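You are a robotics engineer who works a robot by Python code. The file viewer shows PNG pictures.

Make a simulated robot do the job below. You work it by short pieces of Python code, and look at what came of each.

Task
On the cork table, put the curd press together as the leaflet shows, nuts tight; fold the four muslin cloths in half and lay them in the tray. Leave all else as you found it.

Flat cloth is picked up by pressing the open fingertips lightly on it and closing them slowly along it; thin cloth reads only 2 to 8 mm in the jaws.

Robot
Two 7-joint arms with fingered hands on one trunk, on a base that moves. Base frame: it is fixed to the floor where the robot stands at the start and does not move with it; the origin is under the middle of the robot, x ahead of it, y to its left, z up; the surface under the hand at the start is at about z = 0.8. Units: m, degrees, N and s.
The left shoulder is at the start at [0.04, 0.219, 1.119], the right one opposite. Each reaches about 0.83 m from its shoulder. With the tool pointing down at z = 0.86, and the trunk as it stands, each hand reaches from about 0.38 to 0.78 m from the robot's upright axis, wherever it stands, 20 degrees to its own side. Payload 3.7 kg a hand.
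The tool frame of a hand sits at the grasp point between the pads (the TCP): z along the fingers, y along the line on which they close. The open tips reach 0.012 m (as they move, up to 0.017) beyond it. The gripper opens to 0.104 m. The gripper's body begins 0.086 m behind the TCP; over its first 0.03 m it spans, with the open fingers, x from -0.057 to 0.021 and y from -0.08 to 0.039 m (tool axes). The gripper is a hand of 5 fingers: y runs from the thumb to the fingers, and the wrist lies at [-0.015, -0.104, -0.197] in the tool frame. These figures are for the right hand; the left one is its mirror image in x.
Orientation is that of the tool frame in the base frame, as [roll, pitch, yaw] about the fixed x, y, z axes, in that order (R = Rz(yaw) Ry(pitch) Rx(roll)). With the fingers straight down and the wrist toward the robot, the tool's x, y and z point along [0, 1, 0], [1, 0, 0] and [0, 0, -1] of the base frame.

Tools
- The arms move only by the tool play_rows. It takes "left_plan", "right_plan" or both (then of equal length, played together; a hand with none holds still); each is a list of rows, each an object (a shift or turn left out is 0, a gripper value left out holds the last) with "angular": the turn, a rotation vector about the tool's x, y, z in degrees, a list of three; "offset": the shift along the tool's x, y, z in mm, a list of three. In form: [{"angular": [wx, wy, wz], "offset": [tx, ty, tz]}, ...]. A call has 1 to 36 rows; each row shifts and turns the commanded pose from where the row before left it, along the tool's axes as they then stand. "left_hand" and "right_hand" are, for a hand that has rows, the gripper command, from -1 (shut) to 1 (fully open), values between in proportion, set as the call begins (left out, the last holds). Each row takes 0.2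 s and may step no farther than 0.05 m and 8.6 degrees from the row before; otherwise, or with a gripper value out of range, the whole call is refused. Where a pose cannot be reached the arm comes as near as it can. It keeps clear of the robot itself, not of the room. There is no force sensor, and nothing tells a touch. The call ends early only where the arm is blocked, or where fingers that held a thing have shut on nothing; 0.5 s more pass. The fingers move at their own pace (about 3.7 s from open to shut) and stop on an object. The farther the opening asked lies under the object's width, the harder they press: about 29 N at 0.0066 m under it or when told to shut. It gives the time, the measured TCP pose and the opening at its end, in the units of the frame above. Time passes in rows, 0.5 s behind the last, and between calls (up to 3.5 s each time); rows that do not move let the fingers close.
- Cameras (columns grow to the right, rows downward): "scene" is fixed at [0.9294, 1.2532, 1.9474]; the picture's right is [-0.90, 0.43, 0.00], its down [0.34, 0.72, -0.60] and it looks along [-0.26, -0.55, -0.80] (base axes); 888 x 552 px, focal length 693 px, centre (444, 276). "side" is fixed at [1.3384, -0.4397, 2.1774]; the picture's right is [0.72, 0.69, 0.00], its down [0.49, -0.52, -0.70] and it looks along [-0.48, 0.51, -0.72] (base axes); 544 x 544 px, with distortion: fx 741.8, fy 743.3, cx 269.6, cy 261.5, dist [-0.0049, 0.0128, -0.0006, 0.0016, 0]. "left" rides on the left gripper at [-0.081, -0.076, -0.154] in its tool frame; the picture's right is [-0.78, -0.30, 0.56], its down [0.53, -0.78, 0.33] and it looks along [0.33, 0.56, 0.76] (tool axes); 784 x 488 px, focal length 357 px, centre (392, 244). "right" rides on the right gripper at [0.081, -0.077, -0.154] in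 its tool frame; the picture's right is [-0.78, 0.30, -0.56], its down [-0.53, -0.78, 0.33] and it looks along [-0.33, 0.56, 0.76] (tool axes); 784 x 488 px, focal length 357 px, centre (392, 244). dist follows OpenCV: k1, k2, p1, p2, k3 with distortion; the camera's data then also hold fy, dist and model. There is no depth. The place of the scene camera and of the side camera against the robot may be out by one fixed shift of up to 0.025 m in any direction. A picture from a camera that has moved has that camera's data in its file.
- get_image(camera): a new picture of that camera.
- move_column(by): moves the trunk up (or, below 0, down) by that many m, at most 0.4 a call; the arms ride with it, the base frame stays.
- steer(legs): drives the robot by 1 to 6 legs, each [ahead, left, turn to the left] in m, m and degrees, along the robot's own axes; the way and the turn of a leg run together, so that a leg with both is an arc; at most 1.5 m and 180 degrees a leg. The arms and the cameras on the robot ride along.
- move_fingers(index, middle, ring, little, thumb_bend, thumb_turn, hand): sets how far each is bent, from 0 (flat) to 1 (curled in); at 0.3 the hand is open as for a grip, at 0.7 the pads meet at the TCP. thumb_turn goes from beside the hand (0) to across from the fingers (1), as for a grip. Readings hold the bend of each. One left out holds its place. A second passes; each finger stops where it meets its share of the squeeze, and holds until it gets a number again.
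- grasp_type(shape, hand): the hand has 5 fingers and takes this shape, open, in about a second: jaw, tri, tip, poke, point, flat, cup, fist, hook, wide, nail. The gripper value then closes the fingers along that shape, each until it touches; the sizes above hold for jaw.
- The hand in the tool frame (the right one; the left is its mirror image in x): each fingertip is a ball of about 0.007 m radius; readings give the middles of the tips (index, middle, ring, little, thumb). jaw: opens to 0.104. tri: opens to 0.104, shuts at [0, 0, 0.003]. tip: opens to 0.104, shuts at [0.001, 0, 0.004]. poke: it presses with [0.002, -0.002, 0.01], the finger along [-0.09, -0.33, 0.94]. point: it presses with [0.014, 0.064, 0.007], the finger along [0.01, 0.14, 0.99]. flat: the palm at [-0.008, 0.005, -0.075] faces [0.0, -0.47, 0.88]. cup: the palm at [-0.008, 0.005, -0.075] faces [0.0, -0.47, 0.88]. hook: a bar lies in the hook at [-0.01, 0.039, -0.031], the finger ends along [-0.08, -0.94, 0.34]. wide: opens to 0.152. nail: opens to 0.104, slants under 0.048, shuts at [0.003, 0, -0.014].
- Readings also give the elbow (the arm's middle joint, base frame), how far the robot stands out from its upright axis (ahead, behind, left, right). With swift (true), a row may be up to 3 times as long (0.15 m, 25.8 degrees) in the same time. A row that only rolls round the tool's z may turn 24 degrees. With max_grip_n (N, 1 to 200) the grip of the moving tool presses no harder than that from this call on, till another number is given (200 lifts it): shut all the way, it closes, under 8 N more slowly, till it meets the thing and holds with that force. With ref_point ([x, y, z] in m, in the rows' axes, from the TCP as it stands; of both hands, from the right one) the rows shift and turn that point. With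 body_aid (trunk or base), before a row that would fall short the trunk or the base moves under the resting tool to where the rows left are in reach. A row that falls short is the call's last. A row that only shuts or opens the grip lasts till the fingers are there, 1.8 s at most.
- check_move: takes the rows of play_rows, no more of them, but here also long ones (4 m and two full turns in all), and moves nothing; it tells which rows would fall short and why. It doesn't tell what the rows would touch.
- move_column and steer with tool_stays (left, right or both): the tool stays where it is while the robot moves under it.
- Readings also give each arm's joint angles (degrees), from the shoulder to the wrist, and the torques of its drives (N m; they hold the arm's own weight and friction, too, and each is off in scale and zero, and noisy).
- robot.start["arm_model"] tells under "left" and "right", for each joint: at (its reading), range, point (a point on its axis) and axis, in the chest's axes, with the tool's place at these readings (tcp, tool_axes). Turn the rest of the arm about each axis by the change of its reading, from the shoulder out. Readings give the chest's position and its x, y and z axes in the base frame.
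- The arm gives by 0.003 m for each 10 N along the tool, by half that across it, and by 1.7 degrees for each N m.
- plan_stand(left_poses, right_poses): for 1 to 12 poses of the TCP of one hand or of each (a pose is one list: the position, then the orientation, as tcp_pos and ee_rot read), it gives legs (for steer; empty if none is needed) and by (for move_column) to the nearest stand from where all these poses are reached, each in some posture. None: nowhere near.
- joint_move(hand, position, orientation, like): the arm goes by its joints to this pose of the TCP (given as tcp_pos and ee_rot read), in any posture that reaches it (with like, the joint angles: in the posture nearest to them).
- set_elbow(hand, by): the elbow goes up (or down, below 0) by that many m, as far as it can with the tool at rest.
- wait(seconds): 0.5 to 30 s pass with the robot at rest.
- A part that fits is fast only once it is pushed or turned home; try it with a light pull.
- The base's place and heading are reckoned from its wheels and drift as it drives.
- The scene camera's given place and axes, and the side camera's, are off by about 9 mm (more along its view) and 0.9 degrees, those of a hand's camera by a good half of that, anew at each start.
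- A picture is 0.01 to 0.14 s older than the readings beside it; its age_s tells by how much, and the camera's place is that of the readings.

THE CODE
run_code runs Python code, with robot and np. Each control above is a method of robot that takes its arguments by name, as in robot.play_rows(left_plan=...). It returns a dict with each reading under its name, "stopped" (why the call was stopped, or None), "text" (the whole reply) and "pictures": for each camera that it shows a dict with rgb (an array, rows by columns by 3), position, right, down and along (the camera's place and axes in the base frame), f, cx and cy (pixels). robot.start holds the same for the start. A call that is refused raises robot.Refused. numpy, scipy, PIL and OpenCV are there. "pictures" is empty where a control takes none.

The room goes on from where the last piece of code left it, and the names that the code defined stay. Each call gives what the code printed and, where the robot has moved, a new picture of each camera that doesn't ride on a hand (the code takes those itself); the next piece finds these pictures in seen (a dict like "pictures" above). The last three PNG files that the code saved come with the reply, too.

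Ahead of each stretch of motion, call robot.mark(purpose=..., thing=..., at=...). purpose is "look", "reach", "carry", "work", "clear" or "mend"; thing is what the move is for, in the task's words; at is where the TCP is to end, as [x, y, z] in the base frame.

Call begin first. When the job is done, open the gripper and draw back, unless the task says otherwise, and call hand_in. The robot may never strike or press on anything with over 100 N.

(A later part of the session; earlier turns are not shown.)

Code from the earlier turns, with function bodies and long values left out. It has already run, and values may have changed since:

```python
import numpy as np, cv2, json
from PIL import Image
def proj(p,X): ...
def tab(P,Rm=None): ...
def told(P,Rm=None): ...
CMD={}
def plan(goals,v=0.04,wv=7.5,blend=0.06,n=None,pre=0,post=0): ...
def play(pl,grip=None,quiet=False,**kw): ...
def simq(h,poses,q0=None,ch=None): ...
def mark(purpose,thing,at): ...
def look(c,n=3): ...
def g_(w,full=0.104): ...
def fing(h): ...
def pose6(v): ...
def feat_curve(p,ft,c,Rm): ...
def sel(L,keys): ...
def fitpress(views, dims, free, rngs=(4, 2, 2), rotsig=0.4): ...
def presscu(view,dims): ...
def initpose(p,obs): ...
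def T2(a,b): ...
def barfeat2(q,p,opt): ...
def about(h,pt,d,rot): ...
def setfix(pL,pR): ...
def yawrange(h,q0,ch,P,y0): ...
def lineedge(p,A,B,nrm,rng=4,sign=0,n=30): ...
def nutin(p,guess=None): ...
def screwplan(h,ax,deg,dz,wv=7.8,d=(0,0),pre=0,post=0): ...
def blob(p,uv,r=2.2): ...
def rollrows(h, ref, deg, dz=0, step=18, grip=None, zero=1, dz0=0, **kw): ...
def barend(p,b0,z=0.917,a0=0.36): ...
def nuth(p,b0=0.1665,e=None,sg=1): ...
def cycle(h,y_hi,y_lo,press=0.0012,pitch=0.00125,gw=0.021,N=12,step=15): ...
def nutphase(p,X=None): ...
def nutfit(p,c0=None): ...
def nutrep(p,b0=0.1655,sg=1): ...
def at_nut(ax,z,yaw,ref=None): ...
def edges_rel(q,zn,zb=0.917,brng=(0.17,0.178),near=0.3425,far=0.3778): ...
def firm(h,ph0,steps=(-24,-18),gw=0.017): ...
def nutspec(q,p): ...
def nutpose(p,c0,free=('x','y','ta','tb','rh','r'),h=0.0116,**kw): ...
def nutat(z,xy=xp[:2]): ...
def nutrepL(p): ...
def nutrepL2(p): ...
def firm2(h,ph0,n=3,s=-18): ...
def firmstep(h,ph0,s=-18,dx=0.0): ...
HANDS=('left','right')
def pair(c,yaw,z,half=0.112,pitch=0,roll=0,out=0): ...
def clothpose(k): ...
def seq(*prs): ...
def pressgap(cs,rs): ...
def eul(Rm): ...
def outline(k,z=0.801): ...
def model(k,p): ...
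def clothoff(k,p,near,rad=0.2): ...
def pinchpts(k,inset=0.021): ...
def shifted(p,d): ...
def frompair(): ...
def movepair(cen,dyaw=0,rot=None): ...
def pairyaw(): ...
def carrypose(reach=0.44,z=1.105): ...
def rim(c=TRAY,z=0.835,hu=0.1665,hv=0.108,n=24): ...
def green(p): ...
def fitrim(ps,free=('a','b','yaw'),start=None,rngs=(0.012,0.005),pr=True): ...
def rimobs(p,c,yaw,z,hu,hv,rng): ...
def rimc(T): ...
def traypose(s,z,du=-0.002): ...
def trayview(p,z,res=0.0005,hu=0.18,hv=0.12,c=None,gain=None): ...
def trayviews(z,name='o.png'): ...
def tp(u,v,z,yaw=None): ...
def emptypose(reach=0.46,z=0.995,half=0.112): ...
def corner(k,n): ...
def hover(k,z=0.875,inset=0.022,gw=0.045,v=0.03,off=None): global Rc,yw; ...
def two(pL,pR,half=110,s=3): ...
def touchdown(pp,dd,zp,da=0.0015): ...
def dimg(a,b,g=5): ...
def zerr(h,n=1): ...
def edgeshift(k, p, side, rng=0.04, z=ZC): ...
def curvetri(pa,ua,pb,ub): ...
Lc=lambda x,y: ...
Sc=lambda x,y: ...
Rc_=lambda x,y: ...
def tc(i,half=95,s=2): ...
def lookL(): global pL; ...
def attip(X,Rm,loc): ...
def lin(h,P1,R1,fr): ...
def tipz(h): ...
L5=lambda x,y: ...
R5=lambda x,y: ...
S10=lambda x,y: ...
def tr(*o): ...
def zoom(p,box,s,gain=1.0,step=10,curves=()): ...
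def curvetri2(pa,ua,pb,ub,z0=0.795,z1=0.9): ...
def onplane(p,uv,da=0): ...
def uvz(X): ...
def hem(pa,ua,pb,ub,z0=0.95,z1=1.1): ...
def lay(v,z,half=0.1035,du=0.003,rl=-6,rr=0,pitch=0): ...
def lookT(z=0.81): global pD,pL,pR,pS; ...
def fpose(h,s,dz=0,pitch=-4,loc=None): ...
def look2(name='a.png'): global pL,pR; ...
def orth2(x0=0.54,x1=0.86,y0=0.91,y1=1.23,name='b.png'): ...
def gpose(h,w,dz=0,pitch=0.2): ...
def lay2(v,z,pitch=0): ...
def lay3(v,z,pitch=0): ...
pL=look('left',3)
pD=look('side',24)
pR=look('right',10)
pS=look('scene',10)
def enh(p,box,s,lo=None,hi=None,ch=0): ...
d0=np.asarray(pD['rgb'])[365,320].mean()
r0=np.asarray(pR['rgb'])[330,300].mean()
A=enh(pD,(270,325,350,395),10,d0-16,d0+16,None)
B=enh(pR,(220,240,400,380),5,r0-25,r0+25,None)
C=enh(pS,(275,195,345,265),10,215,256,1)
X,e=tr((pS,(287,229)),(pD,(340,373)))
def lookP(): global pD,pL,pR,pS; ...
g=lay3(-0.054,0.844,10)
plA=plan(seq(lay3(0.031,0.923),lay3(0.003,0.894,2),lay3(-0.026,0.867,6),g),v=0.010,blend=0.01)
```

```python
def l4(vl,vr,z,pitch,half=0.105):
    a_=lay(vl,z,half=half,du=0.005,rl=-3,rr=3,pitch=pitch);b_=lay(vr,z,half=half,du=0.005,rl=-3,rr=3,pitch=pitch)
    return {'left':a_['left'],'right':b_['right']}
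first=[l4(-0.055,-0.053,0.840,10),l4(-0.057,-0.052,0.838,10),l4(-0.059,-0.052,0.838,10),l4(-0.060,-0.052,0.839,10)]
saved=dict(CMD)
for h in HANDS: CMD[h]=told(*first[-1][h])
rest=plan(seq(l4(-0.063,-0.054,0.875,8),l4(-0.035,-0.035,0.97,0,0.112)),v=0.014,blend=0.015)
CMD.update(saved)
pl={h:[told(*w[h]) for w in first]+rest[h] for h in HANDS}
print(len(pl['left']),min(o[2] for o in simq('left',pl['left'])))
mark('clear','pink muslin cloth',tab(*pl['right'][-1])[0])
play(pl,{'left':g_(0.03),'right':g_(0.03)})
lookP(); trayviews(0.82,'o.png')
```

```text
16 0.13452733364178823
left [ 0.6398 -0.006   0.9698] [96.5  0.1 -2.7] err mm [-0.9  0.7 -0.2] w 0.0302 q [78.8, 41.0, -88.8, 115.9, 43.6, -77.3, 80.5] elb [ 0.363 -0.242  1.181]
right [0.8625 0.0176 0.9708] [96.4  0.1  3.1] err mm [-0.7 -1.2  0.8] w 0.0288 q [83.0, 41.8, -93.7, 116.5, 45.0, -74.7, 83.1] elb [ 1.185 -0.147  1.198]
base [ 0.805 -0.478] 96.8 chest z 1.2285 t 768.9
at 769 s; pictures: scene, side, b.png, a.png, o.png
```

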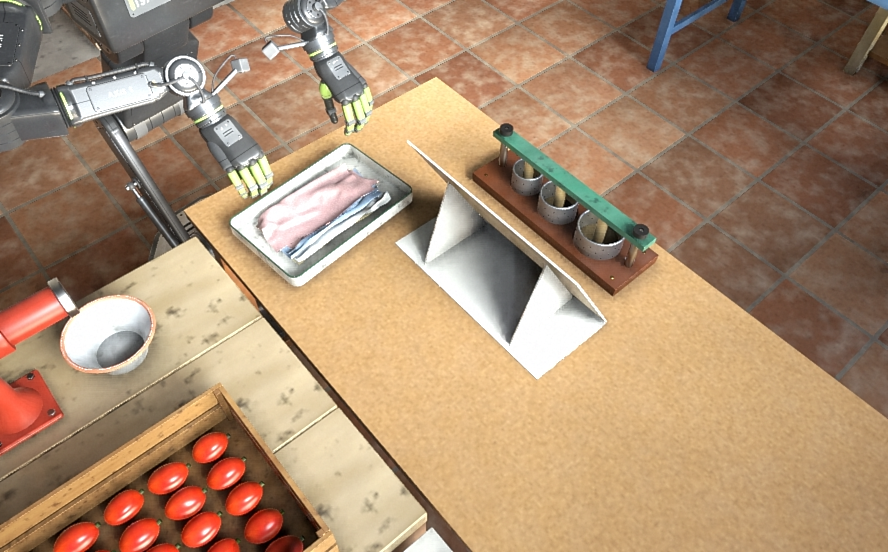

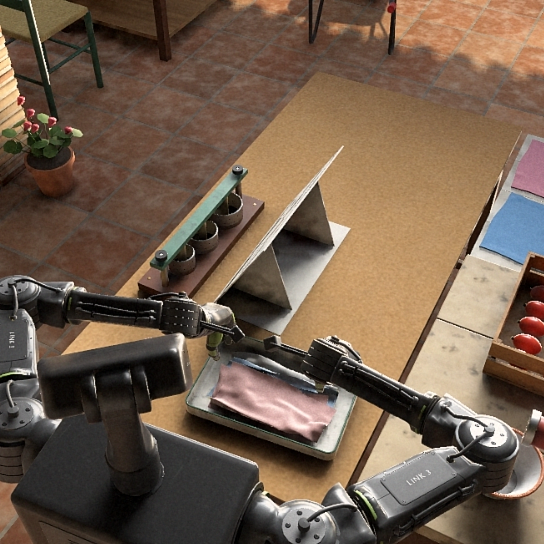

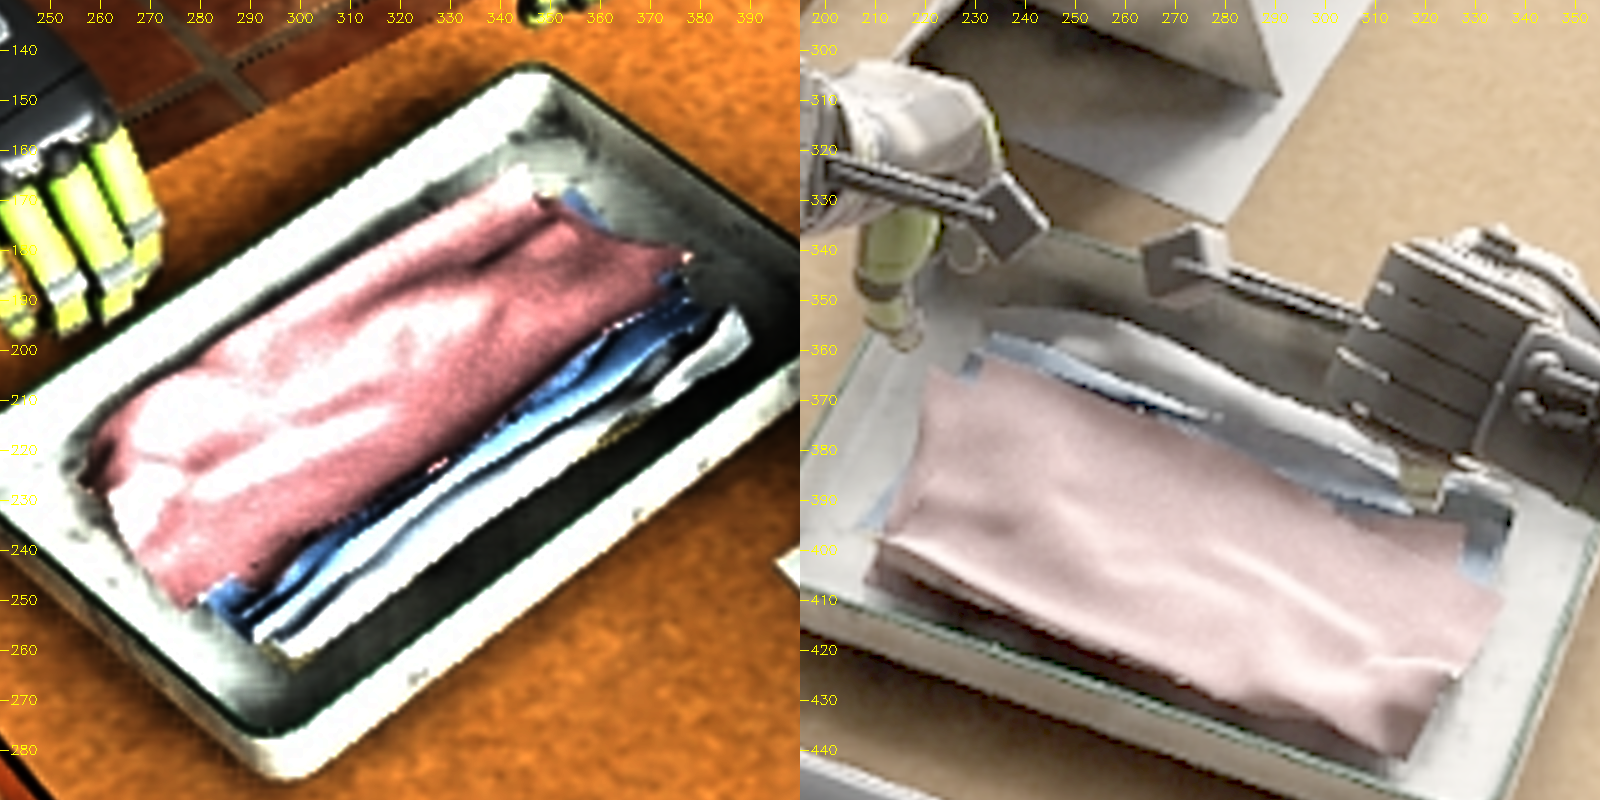

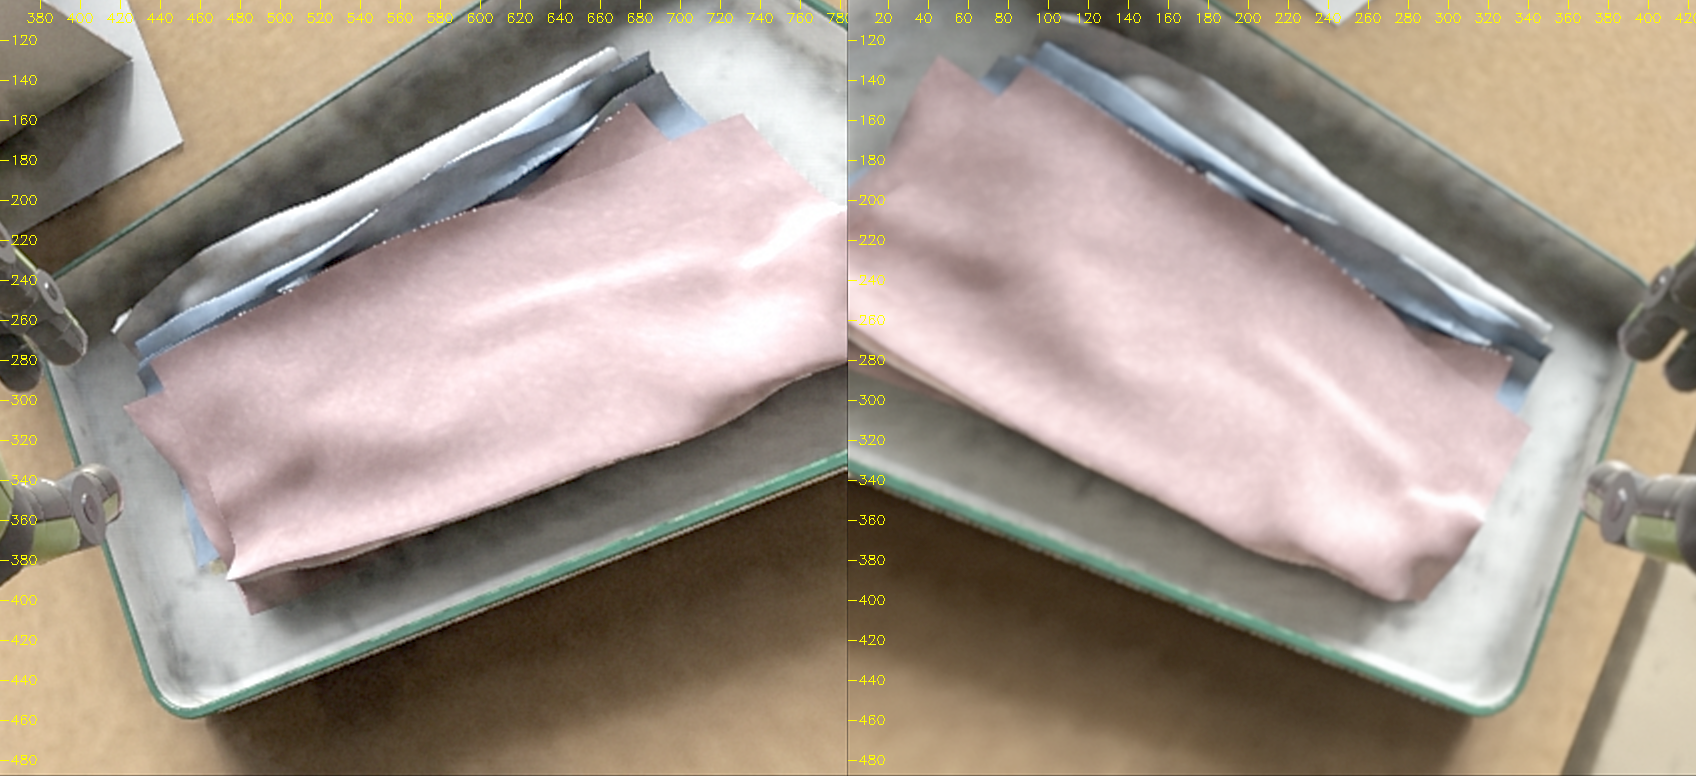

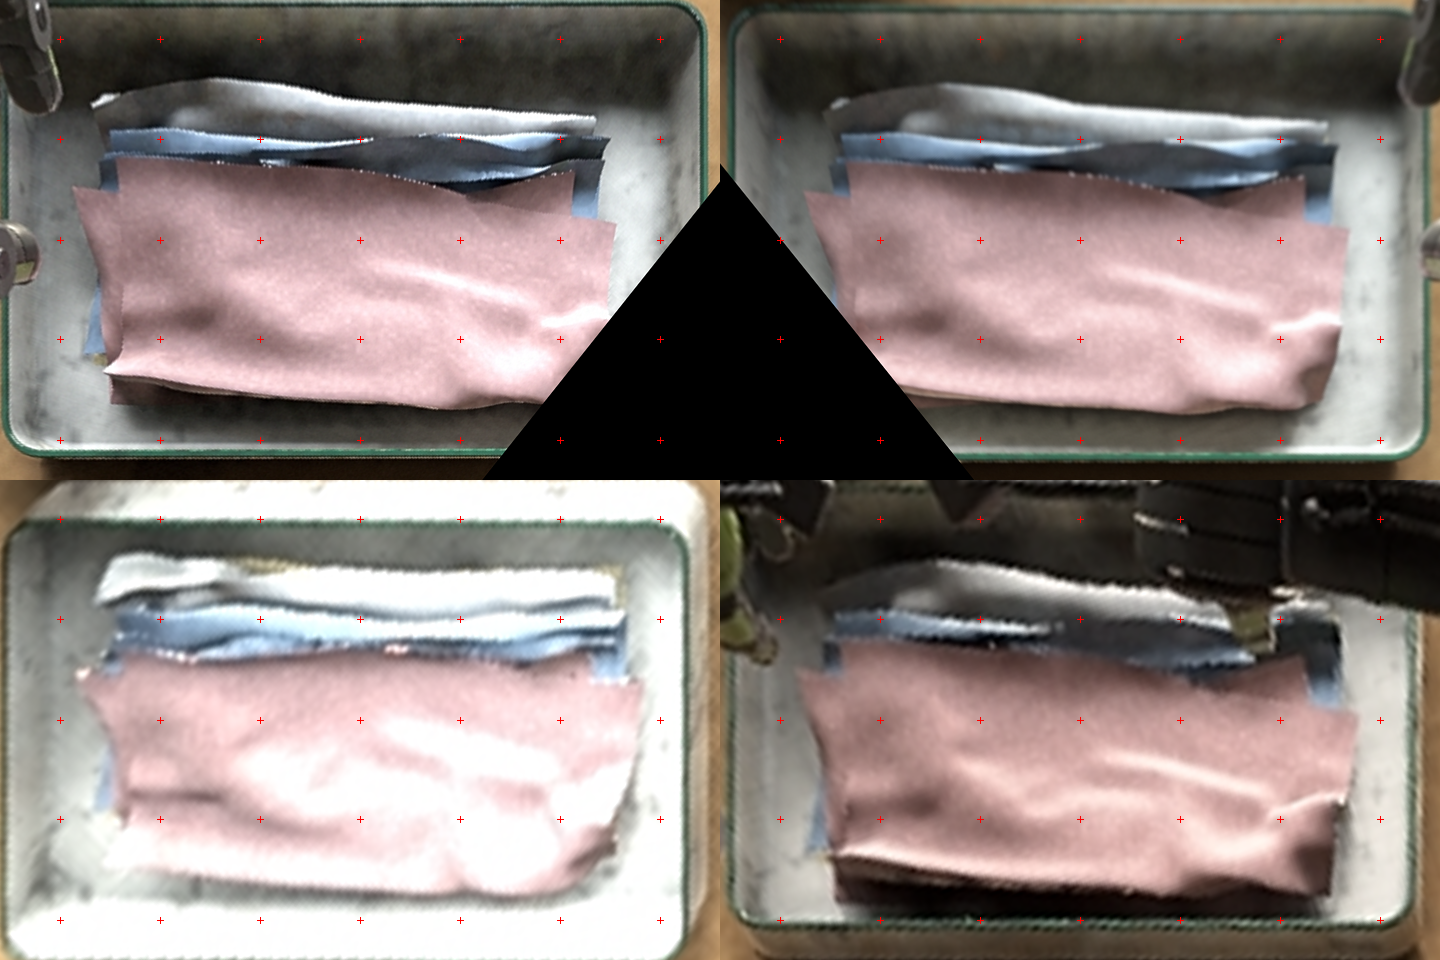

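```python
cs={'top L':((pL,(437,284)),(pR,(88,134)),(pD,(232,361.5))),
'bot L':((pL,(422,303)),(pR,(46,128)),(pD,(220.5,363.5))),
'bot R':((pL,(676,151)),(pR,(331,279)),(pD,(327.5,394.5))),
'top R':((pL,(731,157)),(pR,(341,315)),(pD,(335.5,409.5))),
'fold L':((pL,(473,389)),(pD,(210,397))),
'fold R':((pR,(284,400)),(pD,(316,441)))}
Q={}
for k,o in cs.items():
    X,e=tr(*o);Q[k]=X;print(k,uvz(X),e)
print('L gap',np.linalg.norm(Q['top L']-Q['bot L']).round(3),'R gap',np.linalg.norm(Q['top R']-Q['bot R']).round(3))
pS=look('scene',10);pD=look('side',10)
Image.fromarray(np.hstack([zoom(pS,(460,105,680,305),4,0.9,20)])).save('b.png')
print(fitrim([pS]),fitrim([pL]))
```

```text
top L [-0.118  0.038  0.821] [0.0033, 0.0011, 0.0026]
bot L [-0.142  0.029  0.814] [0.003, 0.0016, 0.002]
bot R [0.112 0.039 0.811] [0.0012, 0.0024, 0.0019]
top R [0.139 0.015 0.801] [0.0018, 0.0029, 0.0018]
fold L [-0.126 -0.065  0.82 ] [0.0026, 0.0026]
fold R [ 0.123 -0.077  0.805] [0.0027, 0.0027]
L gap 0.027 R gap 0.037
['scene'] {'a': 0.748, 'b': 0.042, 'yaw': 96.4862} n 100 inl 94 ends 26
['left'] {'a': 0.7389, 'b': 0.0393, 'yaw': 96.4719} n 113 inl 78 ends 30
{'a': np.float64(0.747967946134072), 'b': np.float64(0.04196428030782838), 'yaw': np.float64(96.4862120748004), 'z': 0.835, 'hu': 0.1665, 'hv': 0.108} {'a': np.float64(0.7389078294279692), 'b': np.float64(0.03931990915613375), 'yaw': np.float64(96.47194726866154), 'z': 0.835, 'hu': 0.1665, 'hv': 0.108}
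at 769 s; pictures: b.png
```

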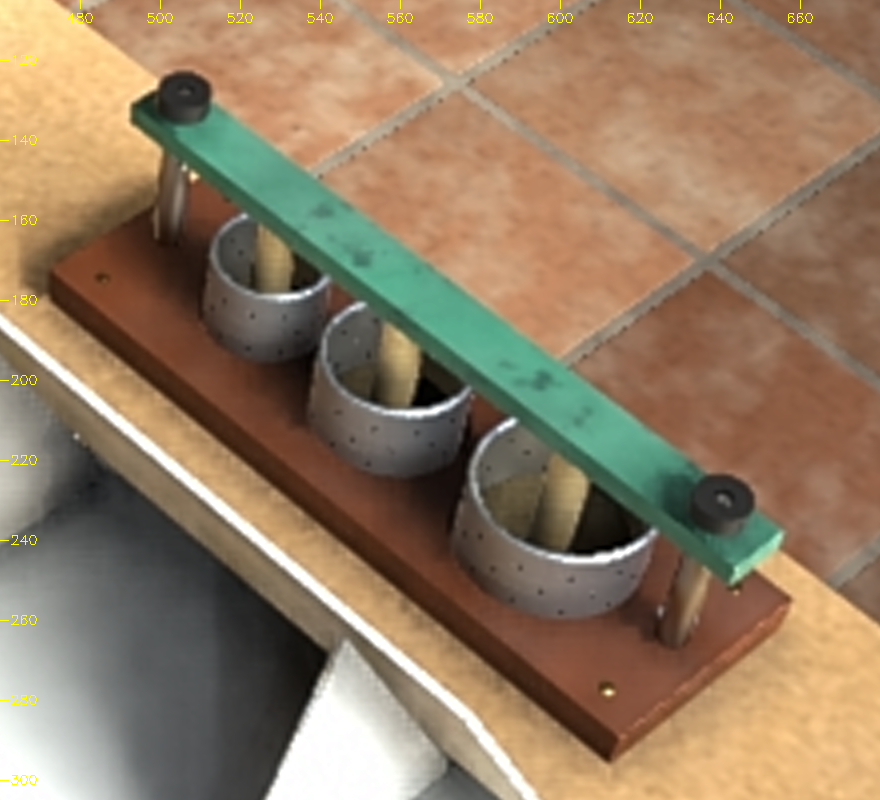

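```python
g=emptypose(0.42,1.06,0.16)
pl=plan(seq(g),v=0.015,post=3)
print(len(pl['left']),min(o[2] for o in simq('left',pl['left'])),max(o[1] for h in HANDS for o in simq(h,pl[h])))
mark('clear','muslin cloths in the tray',g['right'][0])
play(pl,{'left':1,'right':1},max_grip_n=200)
pL=look('left',3);pR=look('right',3);pS=look('scene',8);pD=look('side',8)
trayviews(0.82,'o.png')
Image.fromarray(np.hstack([np.asarray(robot.start['pictures']['scene']['rgb']).astype(np.uint8),np.asarray(pS['rgb']).astype(np.uint8)])).save('a.png')
```

```text
14 0.1365632198004455 0.00018250093597961393
left [ 0.5952 -0.0786  1.0599] [96.7 -0.1  0.2] err mm [-1.   1.  -0.1] w 0.0986 q [89.4, 53.0, -82.5, 132.8, 58.1, -88.6, 78.8] elb [ 0.32  -0.289  1.229]
right [ 0.9129 -0.0429  1.0607] [96.8 -0.   0.4] err mm [-1.1 -1.1  0.7] w 0.0965 q [94.0, 52.6, -87.5, 132.9, 59.1, -85.8, 81.0] elb [ 1.233 -0.182  1.245]
base [ 0.805 -0.478] 96.8 chest z 1.2284 t 771.8
at 779 s; pictures: scene, side, o.png, a.png
```

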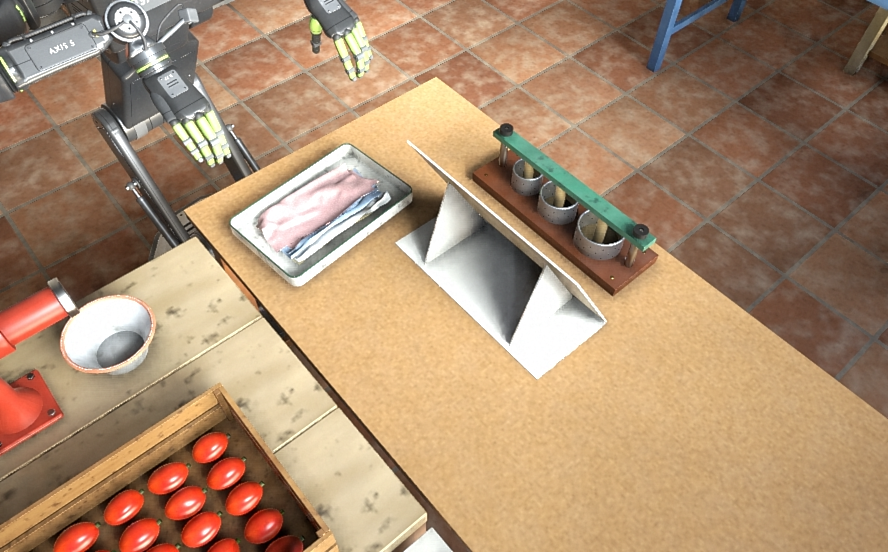

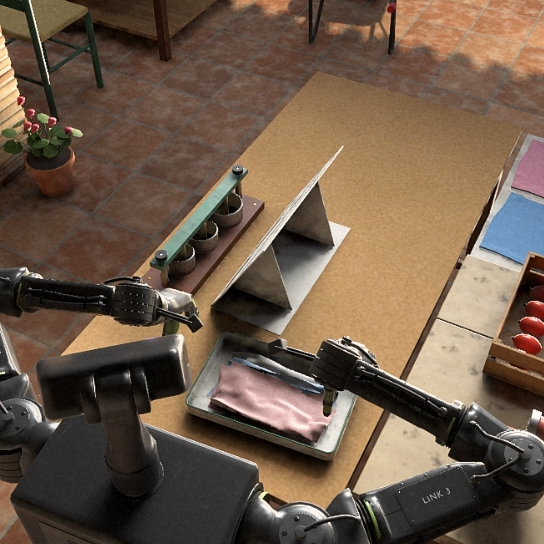

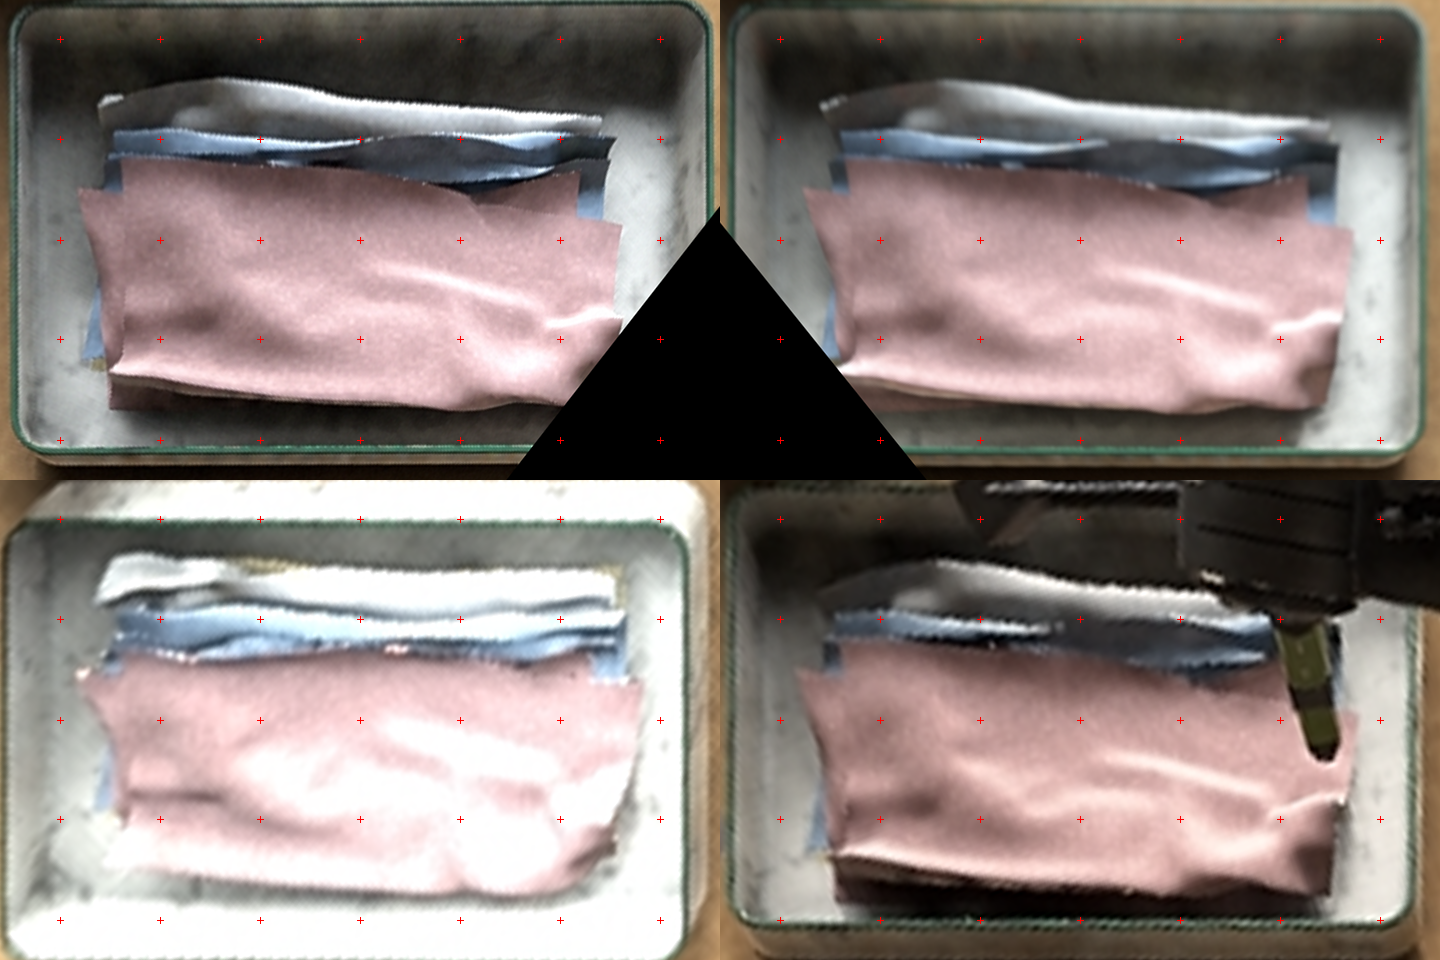

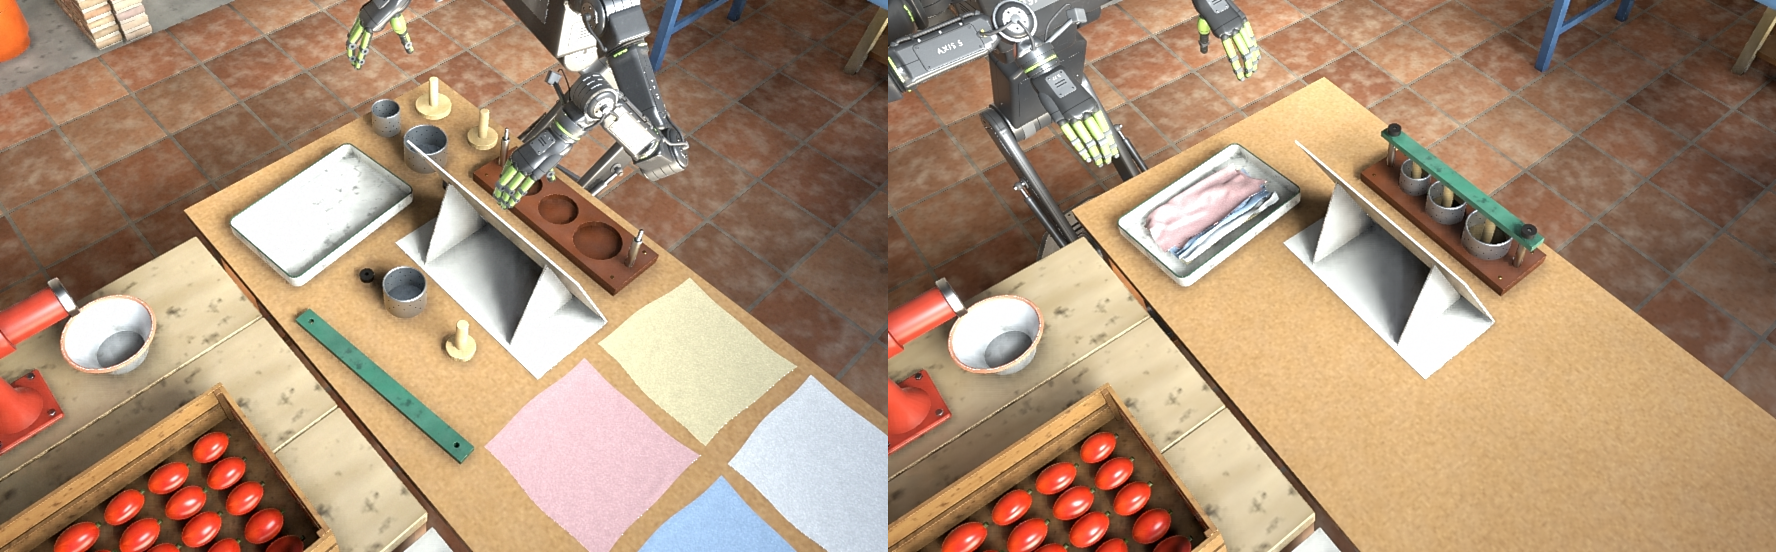

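Request:
hand_in()

```text
Handed in.
```

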